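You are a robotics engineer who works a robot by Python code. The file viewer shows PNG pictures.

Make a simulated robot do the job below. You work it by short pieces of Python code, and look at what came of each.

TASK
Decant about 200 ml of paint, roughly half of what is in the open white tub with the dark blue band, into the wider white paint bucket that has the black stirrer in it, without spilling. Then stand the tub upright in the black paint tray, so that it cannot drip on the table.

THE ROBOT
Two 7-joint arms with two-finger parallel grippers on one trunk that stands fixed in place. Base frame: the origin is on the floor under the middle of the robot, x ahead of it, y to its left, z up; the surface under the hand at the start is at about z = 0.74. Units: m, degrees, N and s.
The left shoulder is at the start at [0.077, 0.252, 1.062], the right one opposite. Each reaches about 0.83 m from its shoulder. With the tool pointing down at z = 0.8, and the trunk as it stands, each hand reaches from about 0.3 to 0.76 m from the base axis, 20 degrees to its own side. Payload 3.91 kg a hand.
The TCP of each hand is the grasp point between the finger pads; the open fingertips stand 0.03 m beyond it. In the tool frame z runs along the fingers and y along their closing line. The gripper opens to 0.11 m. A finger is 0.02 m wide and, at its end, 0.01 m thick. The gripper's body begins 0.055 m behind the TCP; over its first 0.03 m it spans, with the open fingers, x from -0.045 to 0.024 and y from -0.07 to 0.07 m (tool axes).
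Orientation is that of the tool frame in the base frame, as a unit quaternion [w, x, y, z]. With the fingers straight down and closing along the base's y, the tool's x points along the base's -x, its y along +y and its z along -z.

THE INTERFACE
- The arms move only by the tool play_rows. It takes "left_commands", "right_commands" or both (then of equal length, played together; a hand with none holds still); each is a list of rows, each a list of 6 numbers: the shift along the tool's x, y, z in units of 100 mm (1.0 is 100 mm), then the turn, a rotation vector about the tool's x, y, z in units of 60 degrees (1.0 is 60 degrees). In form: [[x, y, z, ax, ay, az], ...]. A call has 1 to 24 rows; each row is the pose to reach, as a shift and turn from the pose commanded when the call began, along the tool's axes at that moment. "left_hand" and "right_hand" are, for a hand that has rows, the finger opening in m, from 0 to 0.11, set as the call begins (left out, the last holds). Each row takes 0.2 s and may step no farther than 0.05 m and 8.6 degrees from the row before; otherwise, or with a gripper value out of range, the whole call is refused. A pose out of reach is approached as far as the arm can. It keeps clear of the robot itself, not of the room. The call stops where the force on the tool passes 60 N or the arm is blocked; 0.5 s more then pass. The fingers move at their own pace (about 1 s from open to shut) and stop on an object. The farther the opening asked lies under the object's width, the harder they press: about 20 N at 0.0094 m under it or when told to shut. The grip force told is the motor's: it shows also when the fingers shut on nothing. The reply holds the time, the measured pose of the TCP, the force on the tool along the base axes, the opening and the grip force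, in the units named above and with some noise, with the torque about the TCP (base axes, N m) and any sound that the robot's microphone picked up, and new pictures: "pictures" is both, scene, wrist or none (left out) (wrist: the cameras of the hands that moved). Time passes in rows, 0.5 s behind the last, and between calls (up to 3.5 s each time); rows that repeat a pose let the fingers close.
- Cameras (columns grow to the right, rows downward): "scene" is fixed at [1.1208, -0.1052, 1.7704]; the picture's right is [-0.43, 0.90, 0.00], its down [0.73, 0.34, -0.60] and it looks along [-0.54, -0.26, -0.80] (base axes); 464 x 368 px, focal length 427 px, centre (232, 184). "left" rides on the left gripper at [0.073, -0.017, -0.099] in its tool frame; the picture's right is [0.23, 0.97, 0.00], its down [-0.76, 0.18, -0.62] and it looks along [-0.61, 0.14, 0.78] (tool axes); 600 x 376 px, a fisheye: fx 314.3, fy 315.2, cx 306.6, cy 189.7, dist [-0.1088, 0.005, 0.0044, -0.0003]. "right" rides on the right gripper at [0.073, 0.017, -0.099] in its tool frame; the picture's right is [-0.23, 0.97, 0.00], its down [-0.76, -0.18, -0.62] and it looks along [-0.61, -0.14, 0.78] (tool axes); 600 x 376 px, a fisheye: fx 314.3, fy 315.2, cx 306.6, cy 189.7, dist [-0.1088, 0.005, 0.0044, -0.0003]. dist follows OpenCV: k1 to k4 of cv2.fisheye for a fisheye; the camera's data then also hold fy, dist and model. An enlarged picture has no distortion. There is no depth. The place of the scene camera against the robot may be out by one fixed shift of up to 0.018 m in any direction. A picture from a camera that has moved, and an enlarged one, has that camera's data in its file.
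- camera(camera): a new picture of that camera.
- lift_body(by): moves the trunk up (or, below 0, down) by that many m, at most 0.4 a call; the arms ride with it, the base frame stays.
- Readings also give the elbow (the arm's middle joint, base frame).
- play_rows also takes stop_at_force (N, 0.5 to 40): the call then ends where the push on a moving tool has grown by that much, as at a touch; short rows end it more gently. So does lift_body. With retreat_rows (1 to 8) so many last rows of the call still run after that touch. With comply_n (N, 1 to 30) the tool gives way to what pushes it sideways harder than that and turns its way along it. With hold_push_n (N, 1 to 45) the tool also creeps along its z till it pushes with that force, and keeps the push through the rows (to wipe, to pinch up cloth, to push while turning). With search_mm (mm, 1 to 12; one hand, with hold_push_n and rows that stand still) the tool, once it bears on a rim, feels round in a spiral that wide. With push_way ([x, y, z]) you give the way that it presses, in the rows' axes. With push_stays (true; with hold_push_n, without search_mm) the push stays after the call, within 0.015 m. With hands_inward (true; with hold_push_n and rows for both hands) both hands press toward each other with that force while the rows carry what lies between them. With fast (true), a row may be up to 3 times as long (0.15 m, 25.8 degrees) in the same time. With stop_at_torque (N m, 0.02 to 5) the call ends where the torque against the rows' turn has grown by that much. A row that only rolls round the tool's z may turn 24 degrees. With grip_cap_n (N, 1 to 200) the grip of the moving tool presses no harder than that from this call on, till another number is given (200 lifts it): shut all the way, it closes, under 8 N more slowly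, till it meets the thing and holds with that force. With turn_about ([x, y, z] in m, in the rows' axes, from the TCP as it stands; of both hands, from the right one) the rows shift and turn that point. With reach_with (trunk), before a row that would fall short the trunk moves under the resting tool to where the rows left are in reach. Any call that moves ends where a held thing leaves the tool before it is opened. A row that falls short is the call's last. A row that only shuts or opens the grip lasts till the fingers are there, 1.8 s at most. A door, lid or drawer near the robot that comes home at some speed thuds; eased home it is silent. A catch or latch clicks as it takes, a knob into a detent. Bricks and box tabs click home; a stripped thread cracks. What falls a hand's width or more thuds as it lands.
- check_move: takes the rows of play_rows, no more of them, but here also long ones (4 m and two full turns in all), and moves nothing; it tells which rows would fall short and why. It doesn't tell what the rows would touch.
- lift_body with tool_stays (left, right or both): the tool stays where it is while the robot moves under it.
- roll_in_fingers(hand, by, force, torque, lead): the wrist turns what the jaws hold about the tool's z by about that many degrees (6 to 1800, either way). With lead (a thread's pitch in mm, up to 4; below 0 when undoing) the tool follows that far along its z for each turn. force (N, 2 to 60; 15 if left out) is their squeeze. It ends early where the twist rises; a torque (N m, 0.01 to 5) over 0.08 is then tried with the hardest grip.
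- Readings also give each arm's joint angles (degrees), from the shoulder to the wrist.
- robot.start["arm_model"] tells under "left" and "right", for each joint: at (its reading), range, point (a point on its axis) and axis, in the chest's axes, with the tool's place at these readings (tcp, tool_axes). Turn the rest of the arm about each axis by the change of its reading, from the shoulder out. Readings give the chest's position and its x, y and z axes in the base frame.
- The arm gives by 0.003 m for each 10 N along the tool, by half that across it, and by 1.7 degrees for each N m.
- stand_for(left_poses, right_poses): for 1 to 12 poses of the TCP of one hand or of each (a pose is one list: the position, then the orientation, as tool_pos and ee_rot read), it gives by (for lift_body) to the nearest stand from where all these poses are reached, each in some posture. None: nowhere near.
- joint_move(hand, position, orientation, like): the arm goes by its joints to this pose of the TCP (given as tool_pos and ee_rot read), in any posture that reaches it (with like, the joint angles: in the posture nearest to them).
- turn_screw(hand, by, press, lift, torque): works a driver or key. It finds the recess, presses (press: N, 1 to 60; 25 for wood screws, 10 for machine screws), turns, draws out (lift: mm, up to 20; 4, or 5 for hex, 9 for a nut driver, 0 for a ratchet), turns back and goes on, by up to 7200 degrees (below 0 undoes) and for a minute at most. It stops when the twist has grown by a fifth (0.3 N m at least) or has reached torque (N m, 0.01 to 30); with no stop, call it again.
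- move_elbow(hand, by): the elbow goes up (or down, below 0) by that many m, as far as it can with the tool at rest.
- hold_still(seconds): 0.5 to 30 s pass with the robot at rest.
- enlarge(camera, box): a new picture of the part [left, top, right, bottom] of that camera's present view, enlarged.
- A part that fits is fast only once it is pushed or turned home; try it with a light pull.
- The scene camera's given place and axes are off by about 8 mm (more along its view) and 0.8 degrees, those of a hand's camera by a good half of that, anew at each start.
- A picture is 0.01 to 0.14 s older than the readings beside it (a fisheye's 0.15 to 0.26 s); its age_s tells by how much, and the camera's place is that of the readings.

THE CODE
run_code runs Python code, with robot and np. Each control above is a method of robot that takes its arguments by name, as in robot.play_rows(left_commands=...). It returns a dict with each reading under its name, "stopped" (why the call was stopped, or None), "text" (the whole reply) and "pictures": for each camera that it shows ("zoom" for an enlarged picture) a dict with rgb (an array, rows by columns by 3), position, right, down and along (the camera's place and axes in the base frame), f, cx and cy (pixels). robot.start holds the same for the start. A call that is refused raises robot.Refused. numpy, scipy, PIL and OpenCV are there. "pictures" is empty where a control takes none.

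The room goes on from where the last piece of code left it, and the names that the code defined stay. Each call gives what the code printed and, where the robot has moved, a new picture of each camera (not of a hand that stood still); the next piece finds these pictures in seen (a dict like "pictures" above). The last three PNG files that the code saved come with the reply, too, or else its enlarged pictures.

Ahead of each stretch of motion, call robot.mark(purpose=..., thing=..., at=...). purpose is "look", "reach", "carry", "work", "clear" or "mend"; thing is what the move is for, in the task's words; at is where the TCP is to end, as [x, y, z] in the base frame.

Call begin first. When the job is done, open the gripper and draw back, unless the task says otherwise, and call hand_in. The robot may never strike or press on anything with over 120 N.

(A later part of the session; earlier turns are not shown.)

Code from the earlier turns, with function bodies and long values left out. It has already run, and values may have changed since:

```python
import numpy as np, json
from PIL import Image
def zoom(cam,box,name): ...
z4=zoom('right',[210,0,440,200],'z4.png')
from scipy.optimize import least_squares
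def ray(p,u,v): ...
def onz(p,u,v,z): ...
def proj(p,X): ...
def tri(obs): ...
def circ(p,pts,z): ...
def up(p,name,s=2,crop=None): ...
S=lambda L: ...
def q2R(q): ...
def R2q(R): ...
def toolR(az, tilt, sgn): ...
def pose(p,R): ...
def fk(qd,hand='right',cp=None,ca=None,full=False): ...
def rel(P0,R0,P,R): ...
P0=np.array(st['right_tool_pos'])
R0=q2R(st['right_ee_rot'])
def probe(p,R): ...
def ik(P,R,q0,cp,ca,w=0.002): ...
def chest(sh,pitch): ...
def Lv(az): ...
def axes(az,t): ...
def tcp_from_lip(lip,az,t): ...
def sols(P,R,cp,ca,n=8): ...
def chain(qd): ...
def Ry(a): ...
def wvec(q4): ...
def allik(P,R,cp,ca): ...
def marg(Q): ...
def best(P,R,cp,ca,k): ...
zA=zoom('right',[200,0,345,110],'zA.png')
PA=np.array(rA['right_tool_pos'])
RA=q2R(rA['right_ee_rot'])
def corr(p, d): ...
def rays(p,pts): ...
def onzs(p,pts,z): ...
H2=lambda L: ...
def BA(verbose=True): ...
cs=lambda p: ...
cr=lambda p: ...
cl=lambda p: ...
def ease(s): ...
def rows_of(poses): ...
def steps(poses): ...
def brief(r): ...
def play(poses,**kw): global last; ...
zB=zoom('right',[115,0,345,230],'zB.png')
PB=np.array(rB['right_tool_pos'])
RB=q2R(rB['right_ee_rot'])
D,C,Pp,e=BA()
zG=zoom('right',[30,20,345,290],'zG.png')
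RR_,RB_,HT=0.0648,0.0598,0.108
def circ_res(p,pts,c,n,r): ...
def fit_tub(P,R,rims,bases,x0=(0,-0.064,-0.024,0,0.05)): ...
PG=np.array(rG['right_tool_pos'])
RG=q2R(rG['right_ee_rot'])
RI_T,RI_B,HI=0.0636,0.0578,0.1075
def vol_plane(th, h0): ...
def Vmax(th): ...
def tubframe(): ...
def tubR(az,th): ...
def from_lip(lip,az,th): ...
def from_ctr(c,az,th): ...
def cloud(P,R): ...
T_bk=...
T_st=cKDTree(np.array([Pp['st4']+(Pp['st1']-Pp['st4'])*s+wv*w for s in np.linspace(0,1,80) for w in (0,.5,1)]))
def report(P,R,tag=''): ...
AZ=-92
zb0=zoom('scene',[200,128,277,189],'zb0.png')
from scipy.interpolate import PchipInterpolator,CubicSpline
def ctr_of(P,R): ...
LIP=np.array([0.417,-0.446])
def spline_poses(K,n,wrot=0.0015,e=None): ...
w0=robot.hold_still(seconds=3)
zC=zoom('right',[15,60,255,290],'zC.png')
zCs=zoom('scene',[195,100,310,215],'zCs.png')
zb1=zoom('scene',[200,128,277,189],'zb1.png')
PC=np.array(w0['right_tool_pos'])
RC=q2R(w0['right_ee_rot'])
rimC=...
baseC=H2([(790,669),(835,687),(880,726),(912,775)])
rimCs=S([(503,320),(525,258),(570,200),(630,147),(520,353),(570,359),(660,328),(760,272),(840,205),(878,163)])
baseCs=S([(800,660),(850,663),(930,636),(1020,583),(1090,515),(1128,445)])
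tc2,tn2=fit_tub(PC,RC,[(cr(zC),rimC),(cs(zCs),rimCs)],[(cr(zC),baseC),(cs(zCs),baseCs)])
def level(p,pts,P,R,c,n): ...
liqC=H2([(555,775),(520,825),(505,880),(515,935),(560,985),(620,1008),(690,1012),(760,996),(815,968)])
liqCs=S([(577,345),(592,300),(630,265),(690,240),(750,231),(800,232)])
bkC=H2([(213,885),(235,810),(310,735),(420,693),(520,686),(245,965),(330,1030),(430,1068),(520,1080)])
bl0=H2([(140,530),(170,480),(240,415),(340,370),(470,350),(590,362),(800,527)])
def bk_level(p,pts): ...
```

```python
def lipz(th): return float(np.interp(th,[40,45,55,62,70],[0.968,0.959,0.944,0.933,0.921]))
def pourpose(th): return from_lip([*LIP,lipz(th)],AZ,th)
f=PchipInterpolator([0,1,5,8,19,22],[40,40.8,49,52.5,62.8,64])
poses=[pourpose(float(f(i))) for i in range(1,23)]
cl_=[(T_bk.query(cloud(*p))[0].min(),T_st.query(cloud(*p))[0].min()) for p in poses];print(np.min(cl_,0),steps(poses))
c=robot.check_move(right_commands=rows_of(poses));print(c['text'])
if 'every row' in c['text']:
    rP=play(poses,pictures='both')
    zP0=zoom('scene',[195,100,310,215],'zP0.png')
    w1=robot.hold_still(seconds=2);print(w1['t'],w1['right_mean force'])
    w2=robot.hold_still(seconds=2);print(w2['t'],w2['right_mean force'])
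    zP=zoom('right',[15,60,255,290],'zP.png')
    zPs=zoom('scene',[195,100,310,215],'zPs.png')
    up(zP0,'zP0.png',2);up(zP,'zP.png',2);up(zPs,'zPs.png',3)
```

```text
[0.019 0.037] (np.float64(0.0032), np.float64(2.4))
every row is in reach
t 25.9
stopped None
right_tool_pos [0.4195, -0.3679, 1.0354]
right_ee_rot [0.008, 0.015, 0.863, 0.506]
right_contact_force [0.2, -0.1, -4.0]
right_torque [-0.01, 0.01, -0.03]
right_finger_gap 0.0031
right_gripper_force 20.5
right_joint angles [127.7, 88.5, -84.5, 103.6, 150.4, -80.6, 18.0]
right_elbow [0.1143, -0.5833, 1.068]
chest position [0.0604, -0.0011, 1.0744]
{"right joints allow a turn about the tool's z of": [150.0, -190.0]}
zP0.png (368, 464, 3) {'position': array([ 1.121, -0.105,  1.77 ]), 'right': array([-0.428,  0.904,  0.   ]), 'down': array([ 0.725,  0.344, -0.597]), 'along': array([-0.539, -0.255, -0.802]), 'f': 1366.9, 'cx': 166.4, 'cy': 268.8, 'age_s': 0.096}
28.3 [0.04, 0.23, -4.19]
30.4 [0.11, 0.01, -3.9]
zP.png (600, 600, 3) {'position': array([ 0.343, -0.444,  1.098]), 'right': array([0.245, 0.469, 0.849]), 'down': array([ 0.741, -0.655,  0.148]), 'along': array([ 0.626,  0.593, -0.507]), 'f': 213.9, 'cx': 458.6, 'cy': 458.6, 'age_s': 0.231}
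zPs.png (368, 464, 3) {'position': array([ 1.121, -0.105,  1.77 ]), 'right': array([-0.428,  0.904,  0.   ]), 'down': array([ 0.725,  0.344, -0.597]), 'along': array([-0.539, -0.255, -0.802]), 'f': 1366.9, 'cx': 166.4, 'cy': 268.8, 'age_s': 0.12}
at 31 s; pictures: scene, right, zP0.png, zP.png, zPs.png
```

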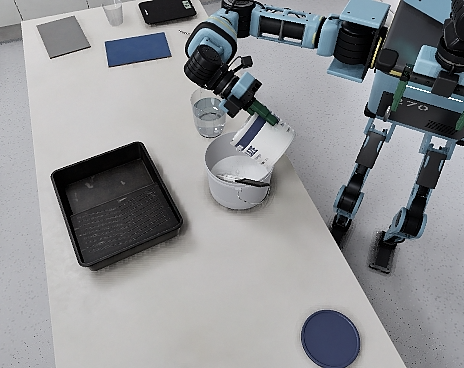

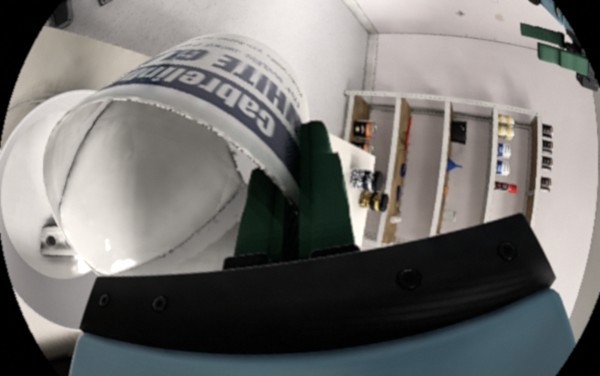

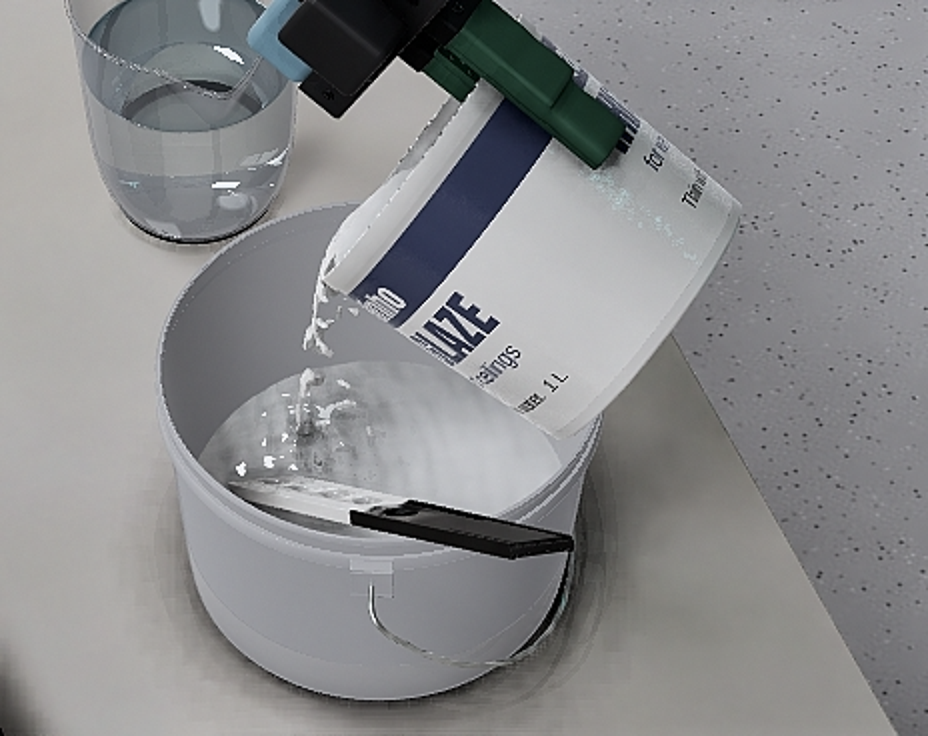

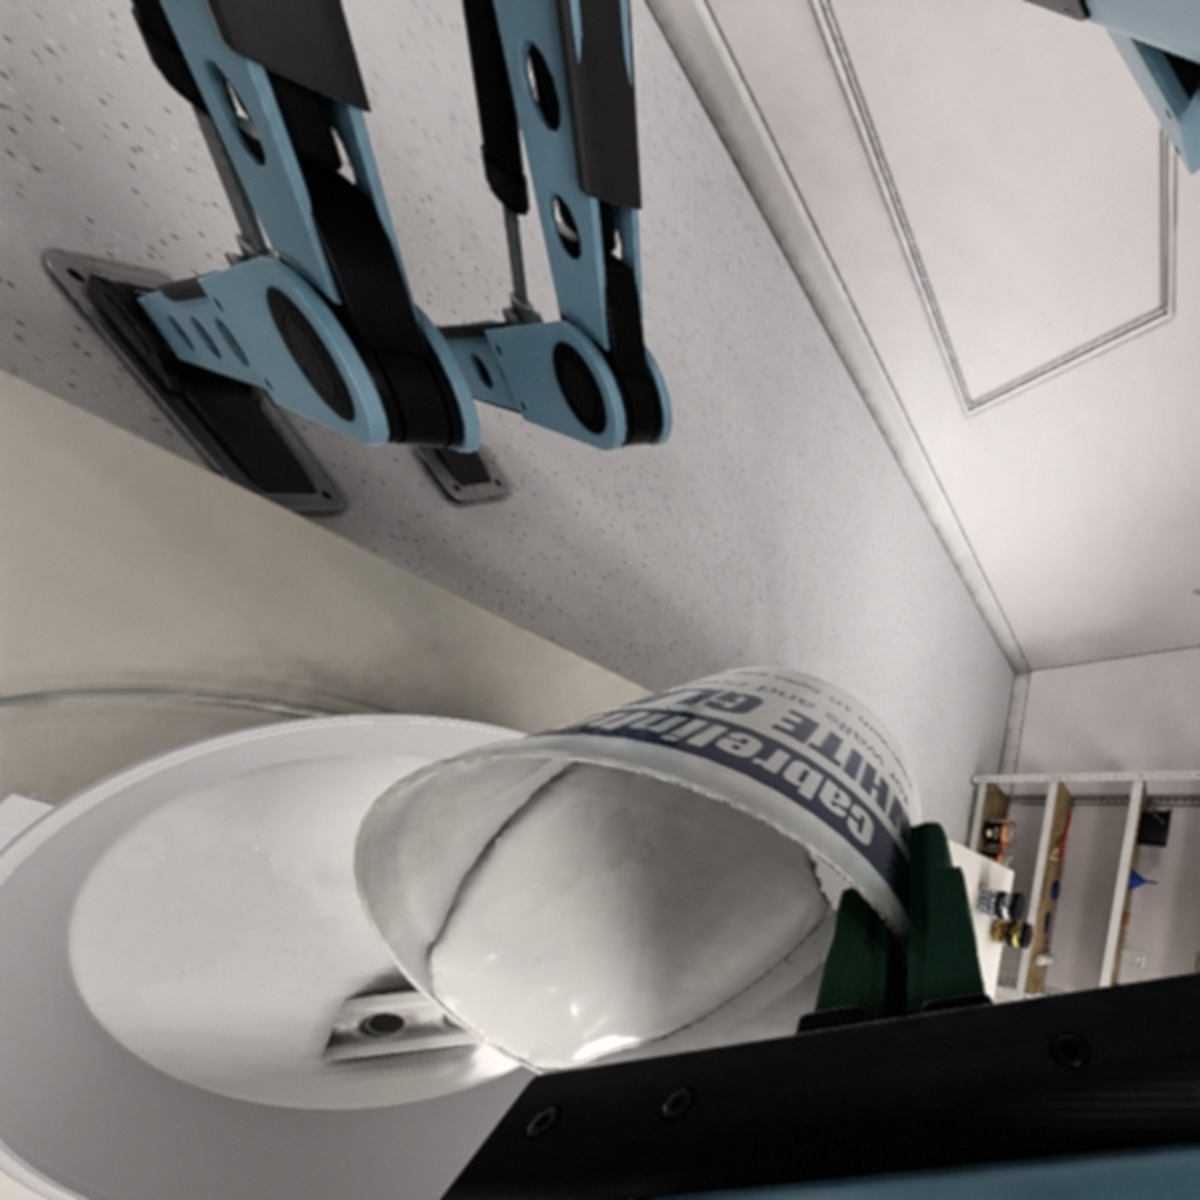

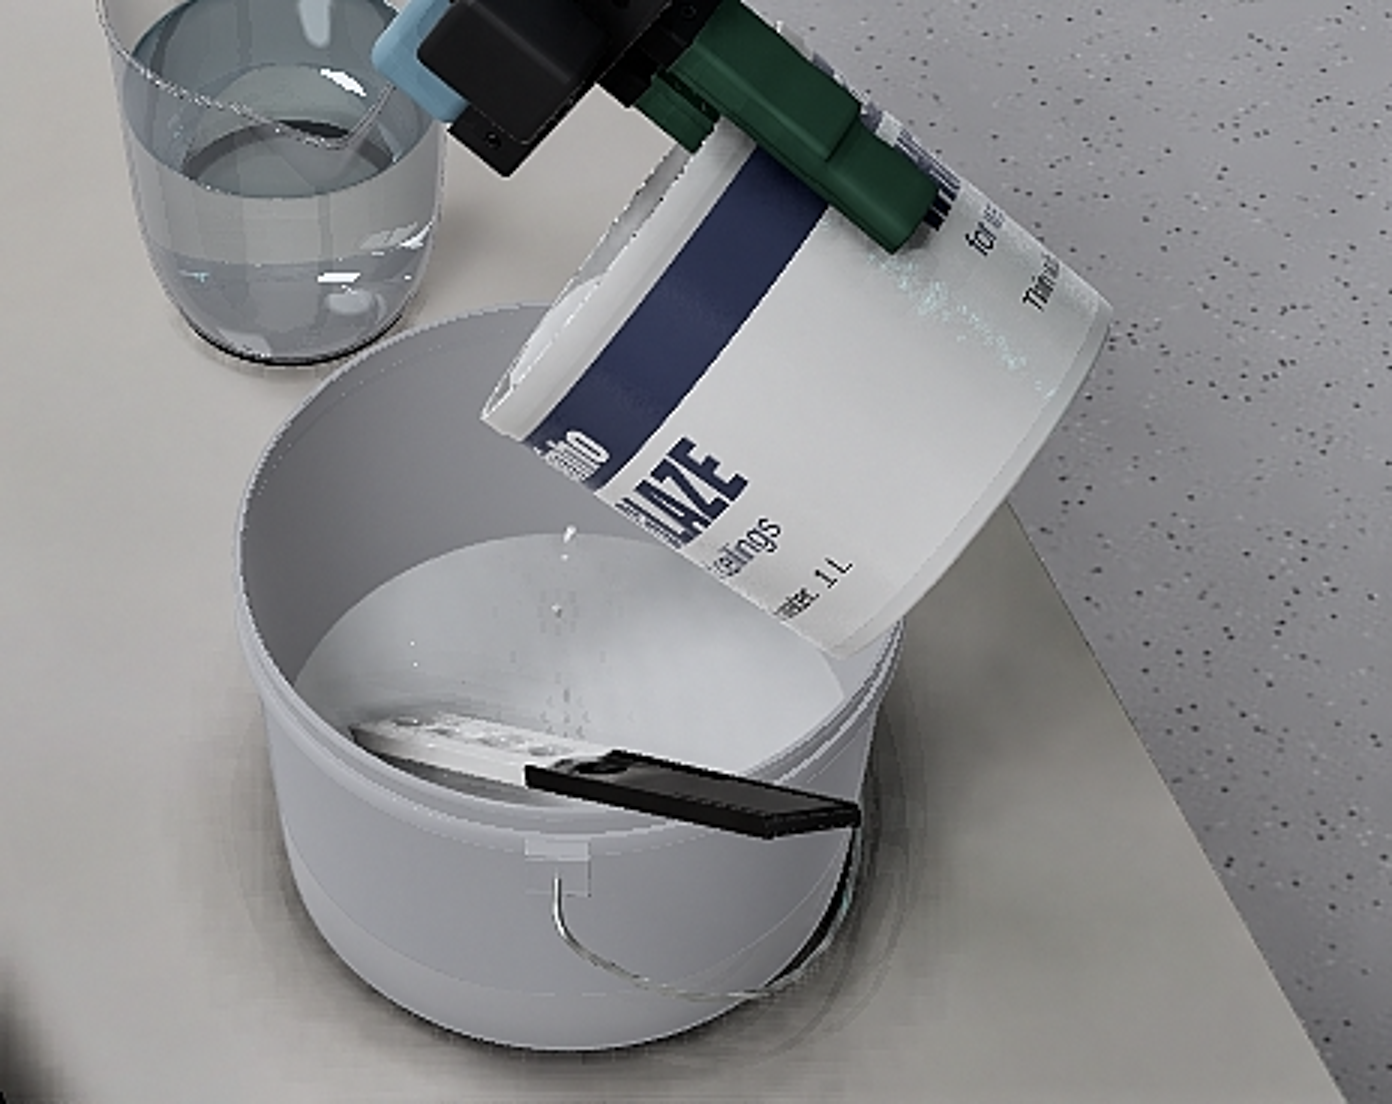

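```python
zb2=zoom('scene',[200,128,277,189],'zb2.png')
PP=np.array(w2['right_tool_pos']);RP=q2R(w2['right_ee_rot'])
rimP=rimC;baseP=baseC
tc3,tn3=fit_tub(PP,RP,[(cr(zP),rimP)],[(cr(zP),baseP)])
liqP=H2([(560,772),(520,812),(470,872),(440,930),(430,970),(600,1065),(660,1043),(740,985),(800,935)])
level(cr(zP),liqP,PP,RP,tc3,tn3)
tcC,tnC=fit_tub(PC,RC,[(cr(zC),rimC)],[(cr(zC),baseC)]);level(cr(zC),liqC,PC,RC,tcC,tnC)
def ctr_img(p,name,lo,hi,s=3):
    g=p['rgb'].astype(float).mean(2);Image.fromarray(np.clip((g-lo)/(hi-lo)*255,0,255).astype(np.uint8)).resize((g.shape[1]*s,g.shape[0]*s),Image.BICUBIC).save(name)
ctr_img(zb1,'b1.png',80,200);ctr_img(zb2,'b2.png',80,200)
from scipy.ndimage import map_coordinates,gaussian_filter
def bk_scan(p,azs):
    # height of the strongest brightness step along the bucket's inner wall
    pc=cs(p);g=gaussian_filter(p['rgb'].astype(float).mean(2),1.0);b=C['bkliq'];zs=np.arange(0.758,0.79,0.0001);out=[]
    for a in azs:
        prof=0
        for da in np.linspace(-3,3,13):
            r=b[3]+(zs-b[2])*0.055;t=np.radians(a+da);U=proj(pc,np.c_[b[0]+r*np.cos(t),b[1]+r*np.sin(t),zs])
            prof=prof+map_coordinates(g,[U[:,1],U[:,0]],order=1)
        out.append(zs[np.argmin(np.gradient(prof))]*1000)
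    return np.array(out)
azs=[195,205,215,225,235,245,255,265]
for nm,p in (('b0',zb0),('b1',zb1),('b2',zb2)): print(nm,bk_scan(p,azs))
```

```text
zb2.png (368, 464, 3) {'position': array([ 1.121, -0.105,  1.77 ]), 'right': array([-0.428,  0.904,  0.   ]), 'down': array([ 0.725,  0.344, -0.597]), 'along': array([-0.539, -0.255, -0.802]), 'f': 2574.0, 'cx': 192.8, 'cy': 337.7, 'age_s': 0.094}
rim centre (tool, mm) [ -0.016 -63.932 -21.257] axis (tool) [-0.009 -0.056 -0.998] world c [ 0.418 -0.418  0.99 ] world axis [-0.02  -0.897  0.441] rms 0.55
tilt 63.86 levels [936.4 935.5 935.8 935.5 935.4 937.5 938.5 936.1 935.8] V [218, 208, 211, 208, 207, 231, 243, 215, 211] lip z 0.9332
rim centre (tool, mm) [ -2.578 -60.35  -20.652] axis (tool) [-0.01  -0.053 -0.999] world c [ 0.42  -0.393  1.011] world axis [-0.017 -0.644  0.764] rms 0.55
tilt 40.14 levels [950.2 952.  952.7 953.1 953.2 953.4 954.3 955.4 956.1] V [321, 343, 353, 358, 360, 361, 373, 388, 398] lip z 0.9705
b0 [768.5 768.6 768.6 769.1 769.3 769.8 768.1 768.5]
b1 [766.8 766.9 767.2 769.  769.3 769.8 770.5 768.7]
b2 [785.5 774.9 775.2 775.6 775.9 776.3 776.8 777.6]
at 35 s; pictures: zb2.png, b1.png, b2.png
```

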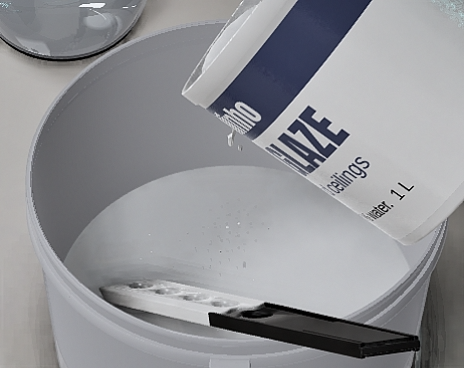

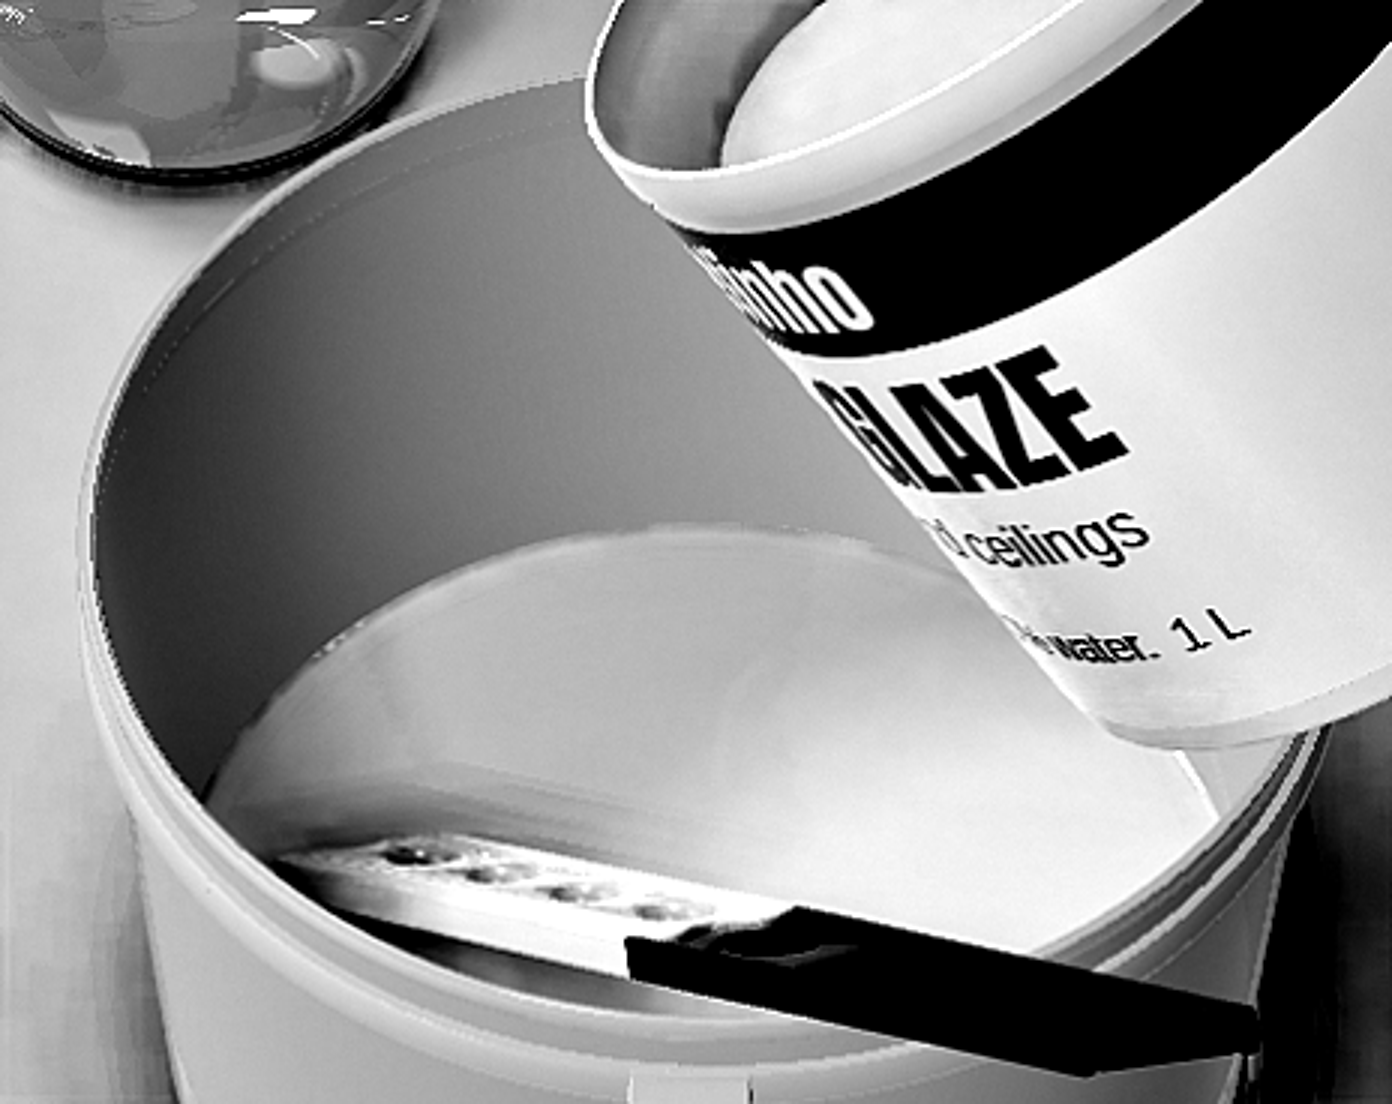

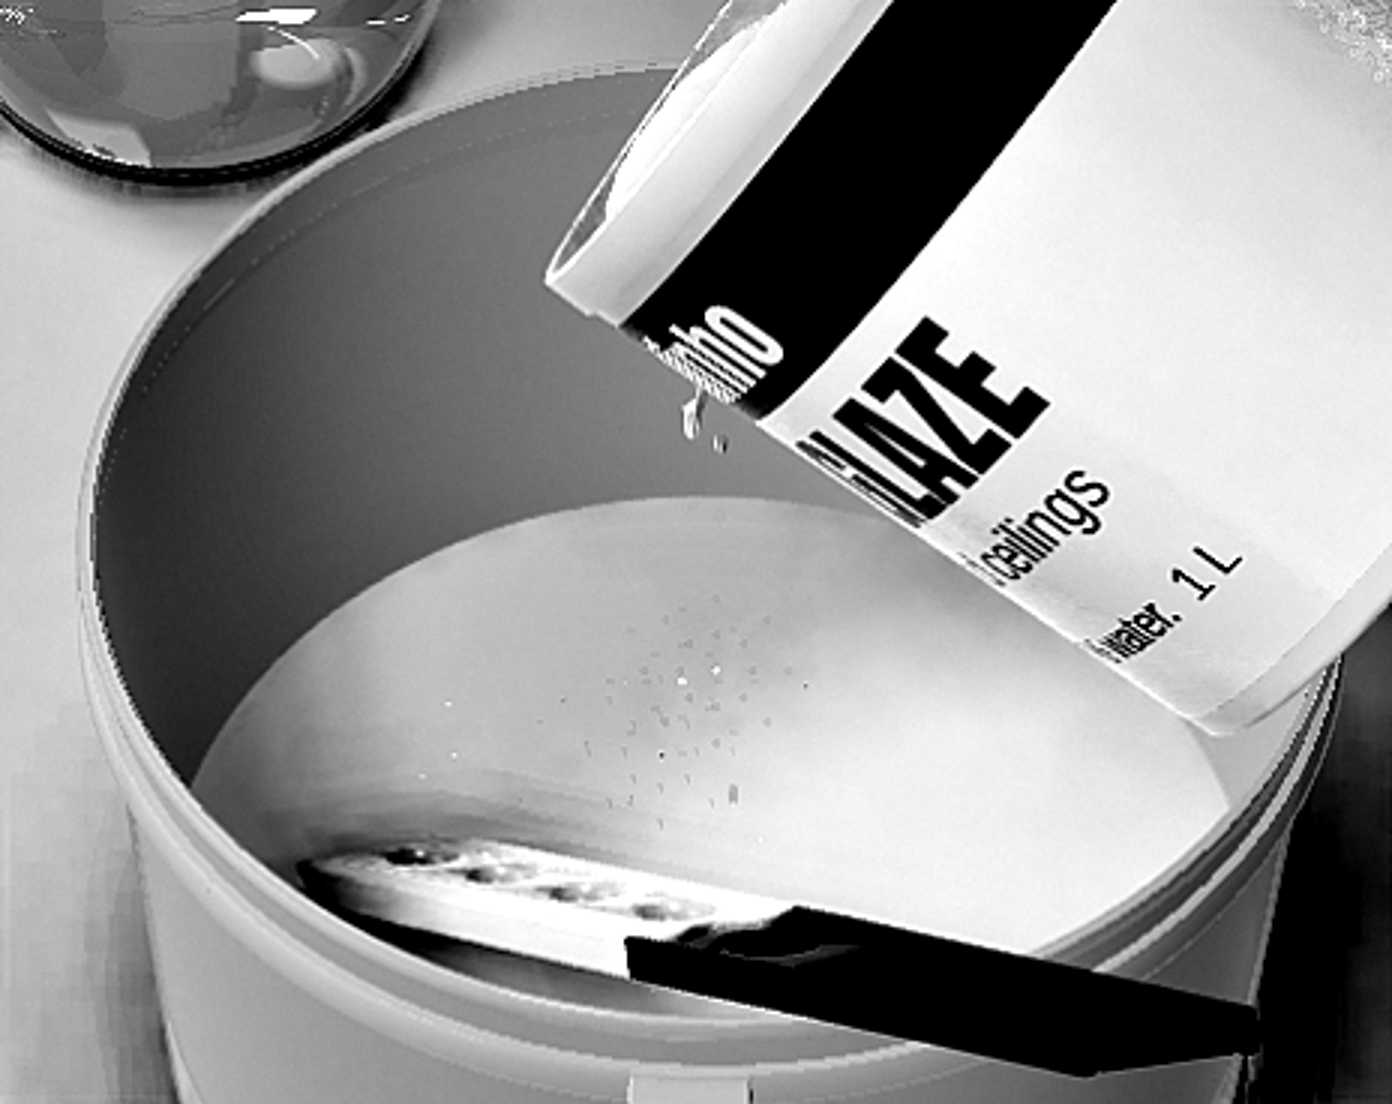

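```python
poses=[pourpose(64+3.7*ease(i/4)) for i in range(1,5)]
print(np.min([(T_bk.query(cloud(*p))[0].min(),T_st.query(cloud(*p))[0].min()) for p in poses],0))
robot.mark(purpose='work',thing='paint into the white paint bucket',at=[float(a) for a in poses[-1][0]])
rP2=play(poses)
w3=robot.hold_still(seconds=1.5);print(w3['t'],w3['right_mean force'])
w4=robot.hold_still(seconds=2.5);print(w4['t'],w4['right_mean force'])
zQ=zoom('right',[15,60,255,290],'zQ.png')
zb3=zoom('scene',[200,128,277,189],'zb3.png')
print(bk_scan(zb3,azs))
up(zQ,'zQ.png',2);ctr_img(zb3,'b3.png',80,200)
```

```text
[0.019 0.041]
t 35.9
stopped None
right_tool_pos [0.4189, -0.3745, 1.0327]
right_ee_rot [0.009, 0.014, 0.846, 0.534]
right_contact_force [-0.6, 0.3, -3.3]
right_torque [-0.02, -0.02, -0.01]
right_finger_gap 0.0031
right_gripper_force 20.4
right_joint angles [126.3, 89.3, -85.2, 101.9, 154.1, -80.7, 14.4]
right_elbow [0.111, -0.5838, 1.0692]
chest position [0.0602, -0.0011, 1.0744]
{"right joints allow a turn about the tool's z of": [150.0, -180.0]}
37.6 [-0.19, 0.05, -3.53]
40.2 [-0.04, 0.16, -3.47]
zQ.png (600, 600, 3) {'position': array([ 0.344, -0.454,  1.091]), 'right': array([0.245, 0.412, 0.878]), 'down': array([ 0.74 , -0.665,  0.105]), 'along': array([ 0.627,  0.623, -0.467]), 'f': 213.9, 'cx': 458.6, 'cy': 458.6, 'age_s': 0.218}
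zb3.png (368, 464, 3) {'position': array([ 1.121, -0.105,  1.77 ]), 'right': array([-0.428,  0.904,  0.   ]), 'down': array([ 0.725,  0.344, -0.597]), 'along': array([-0.539, -0.255, -0.802]), 'f': 2574.0, 'cx': 192.8, 'cy': 337.7, 'age_s': 0.093}
[783.6 776.3 777.  777.3 777.7 778.1 778.6 779.3]
at 41 s; pictures: scene, right, zb3.png, zQ.png, b3.png
```

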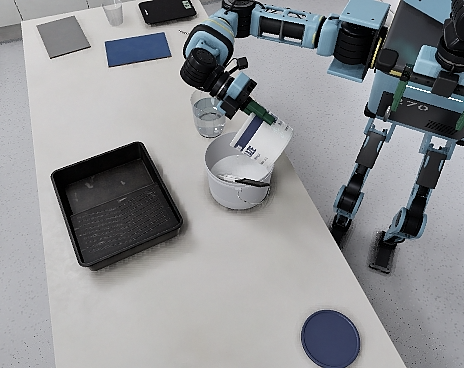

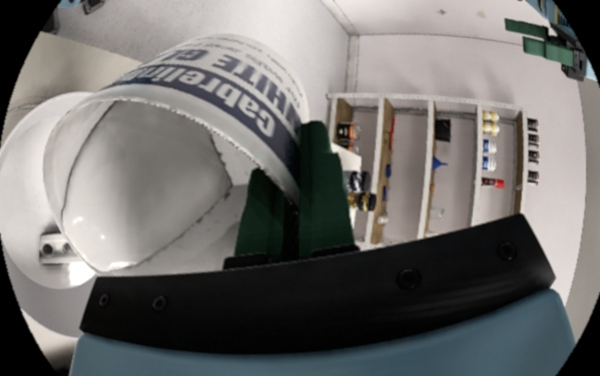

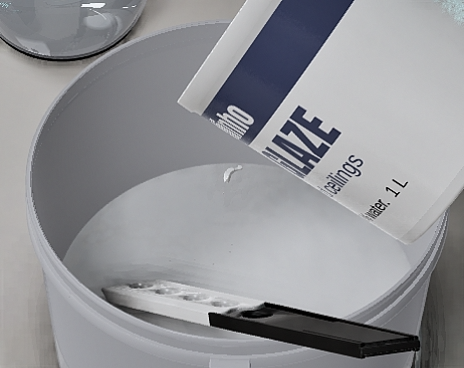

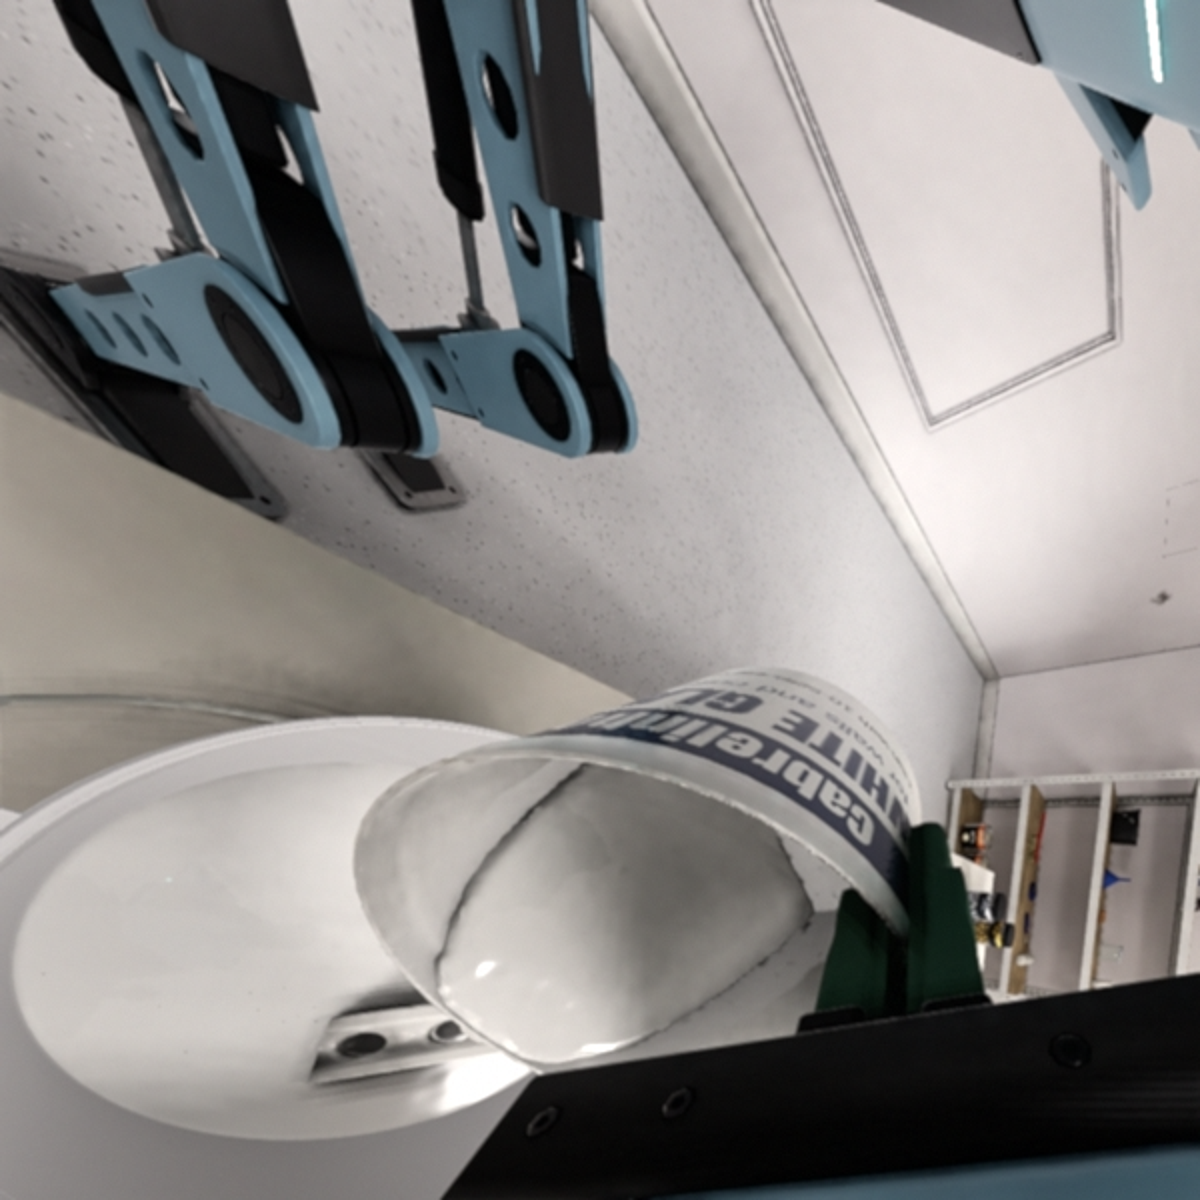

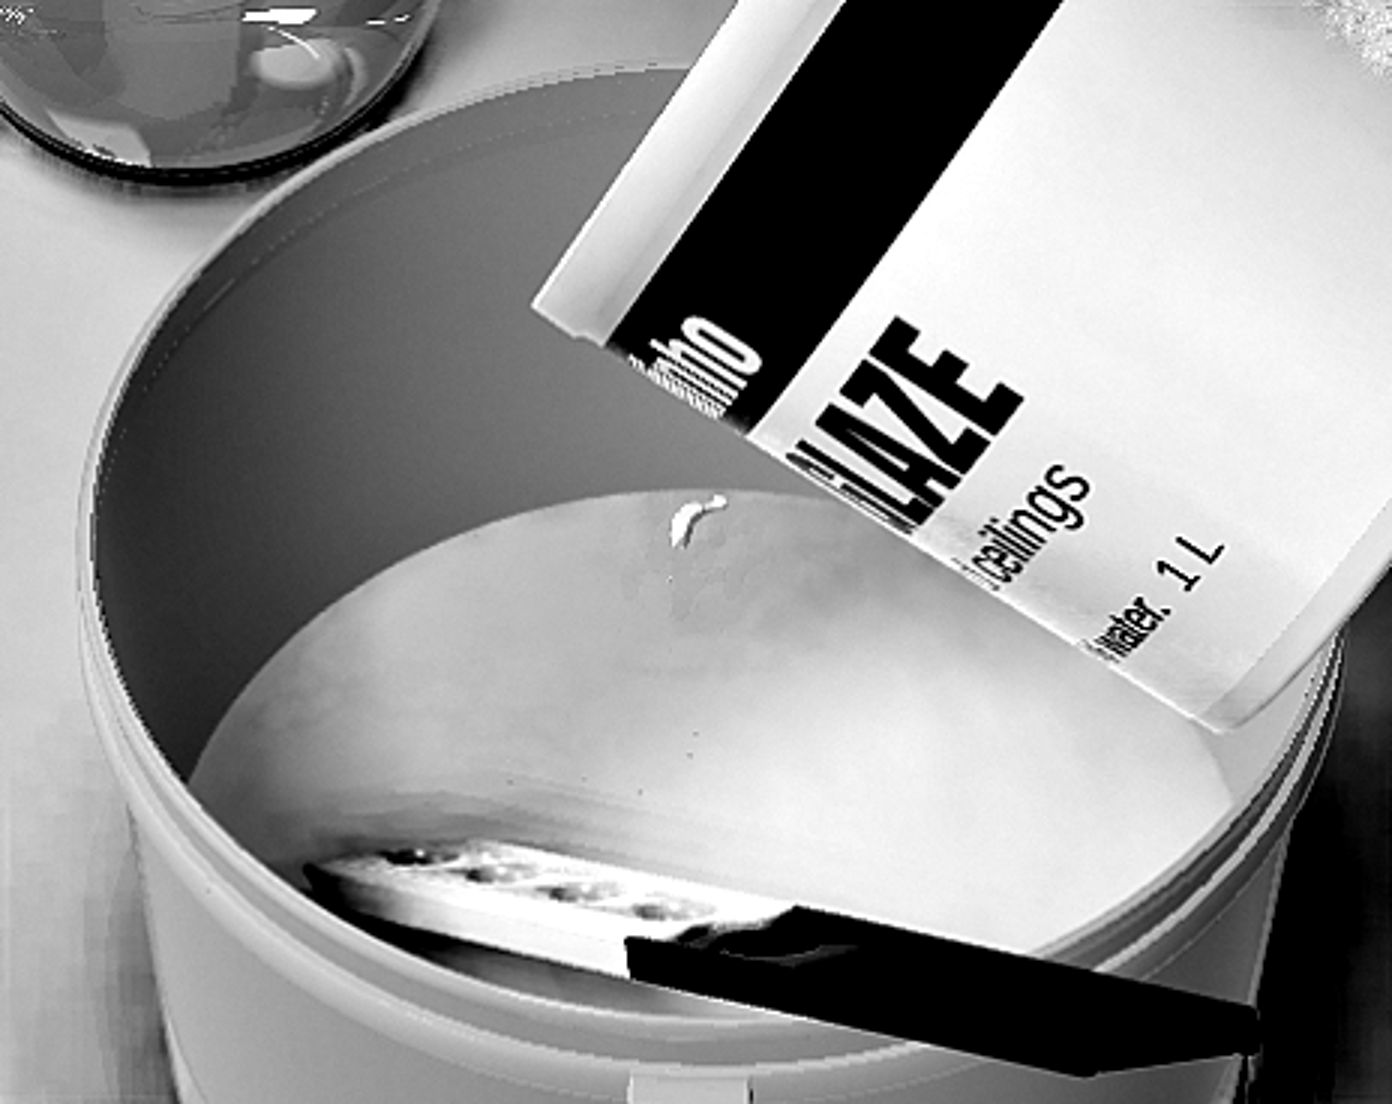

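```python
def backpose(th): return from_lip([LIP[0],LIP[1]-0.01*np.clip((50-th)/30,0,1),float(np.interp(th,[20,30,40,45,55,62,70],[0.998,0.984,0.968,0.959,0.944,0.933,0.921]))],AZ,th)
poses=[backpose(67.7-47.7*ease(i/11)) for i in range(1,12)]
print(steps(poses),np.min([(T_bk.query(cloud(*p))[0].min(),T_st.query(cloud(*p))[0].min()) for p in poses],0))
c=robot.check_move(right_commands=rows_of(poses));print(c['text'])
if 'every row' in c['text']:
    robot.mark(purpose='work',thing='paint into the white paint bucket',at=[float(a) for a in poses[-1][0]])
    rR=play(poses)
    w5=robot.hold_still(seconds=3);print(w5['t'],w5['right_mean force'])
    zR=zoom('right',[15,60,255,290],'zR.png')
    zRs=zoom('scene',[195,100,310,215],'zRs.png')
    zb4=zoom('scene',[200,128,277,189],'zb4.png');print(bk_scan(zb4,azs))
    up(zR,'zR.png',2);up(zRs,'zRs.png',3);ctr_img(zb4,'b4.png',80,200,2)
```

```text
(np.float64(0.0091), np.float64(6.49)) [0.019 0.037]
every row is in reach
t 47.1
stopped None
right_tool_pos [0.4209, -0.3279, 1.0177]
right_ee_rot [0.002, 0.019, 0.989, 0.148]
right_contact_force [-0.2, 0.3, -2.7]
right_torque [0.17, 0.0, -0.02]
right_finger_gap 0.0031
right_gripper_force 20.2
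right_joint angles [135.8, 74.3, -80.8, 116.0, 115.3, -95.7, 48.8]
right_elbow [0.1888, -0.5625, 1.0983]
chest position [0.0597, 0.0011, 1.0748]
{"right joints allow a turn about the tool's z of": [120.0, -220.0]}
50.3 [-0.15, -0.01, -3.11]
zR.png (600, 600, 3) {'position': array([ 0.347, -0.337,  1.118]), 'right': array([0.261, 0.922, 0.287]), 'down': array([ 0.748, -0.381,  0.543]), 'along': array([ 0.61 ,  0.072, -0.789]), 'f': 213.9, 'cx': 458.6, 'cy': 458.6, 'age_s': 0.234}
zRs.png (368, 464, 3) {'position': array([ 1.121, -0.105,  1.77 ]), 'right': array([-0.428,  0.904,  0.   ]), 'down': array([ 0.725,  0.344, -0.597]), 'along': array([-0.539, -0.255, -0.802]), 'f': 1366.9, 'cx': 166.4, 'cy': 268.8, 'age_s': 0.103}
zb4.png (368, 464, 3) {'position': array([ 1.121, -0.105,  1.77 ]), 'right': array([-0.428,  0.904,  0.   ]), 'down': array([ 0.725,  0.344, -0.597]), 'along': array([-0.539, -0.255, -0.802]), 'f': 2574.0, 'cx': 192.8, 'cy': 337.7, 'age_s': 0.103}
[782.5 777.1 777.5 777.8 778.2 778.6 779.1 779.9]
at 50 s; pictures: scene, right, zR.png, zRs.png, b4.png
```

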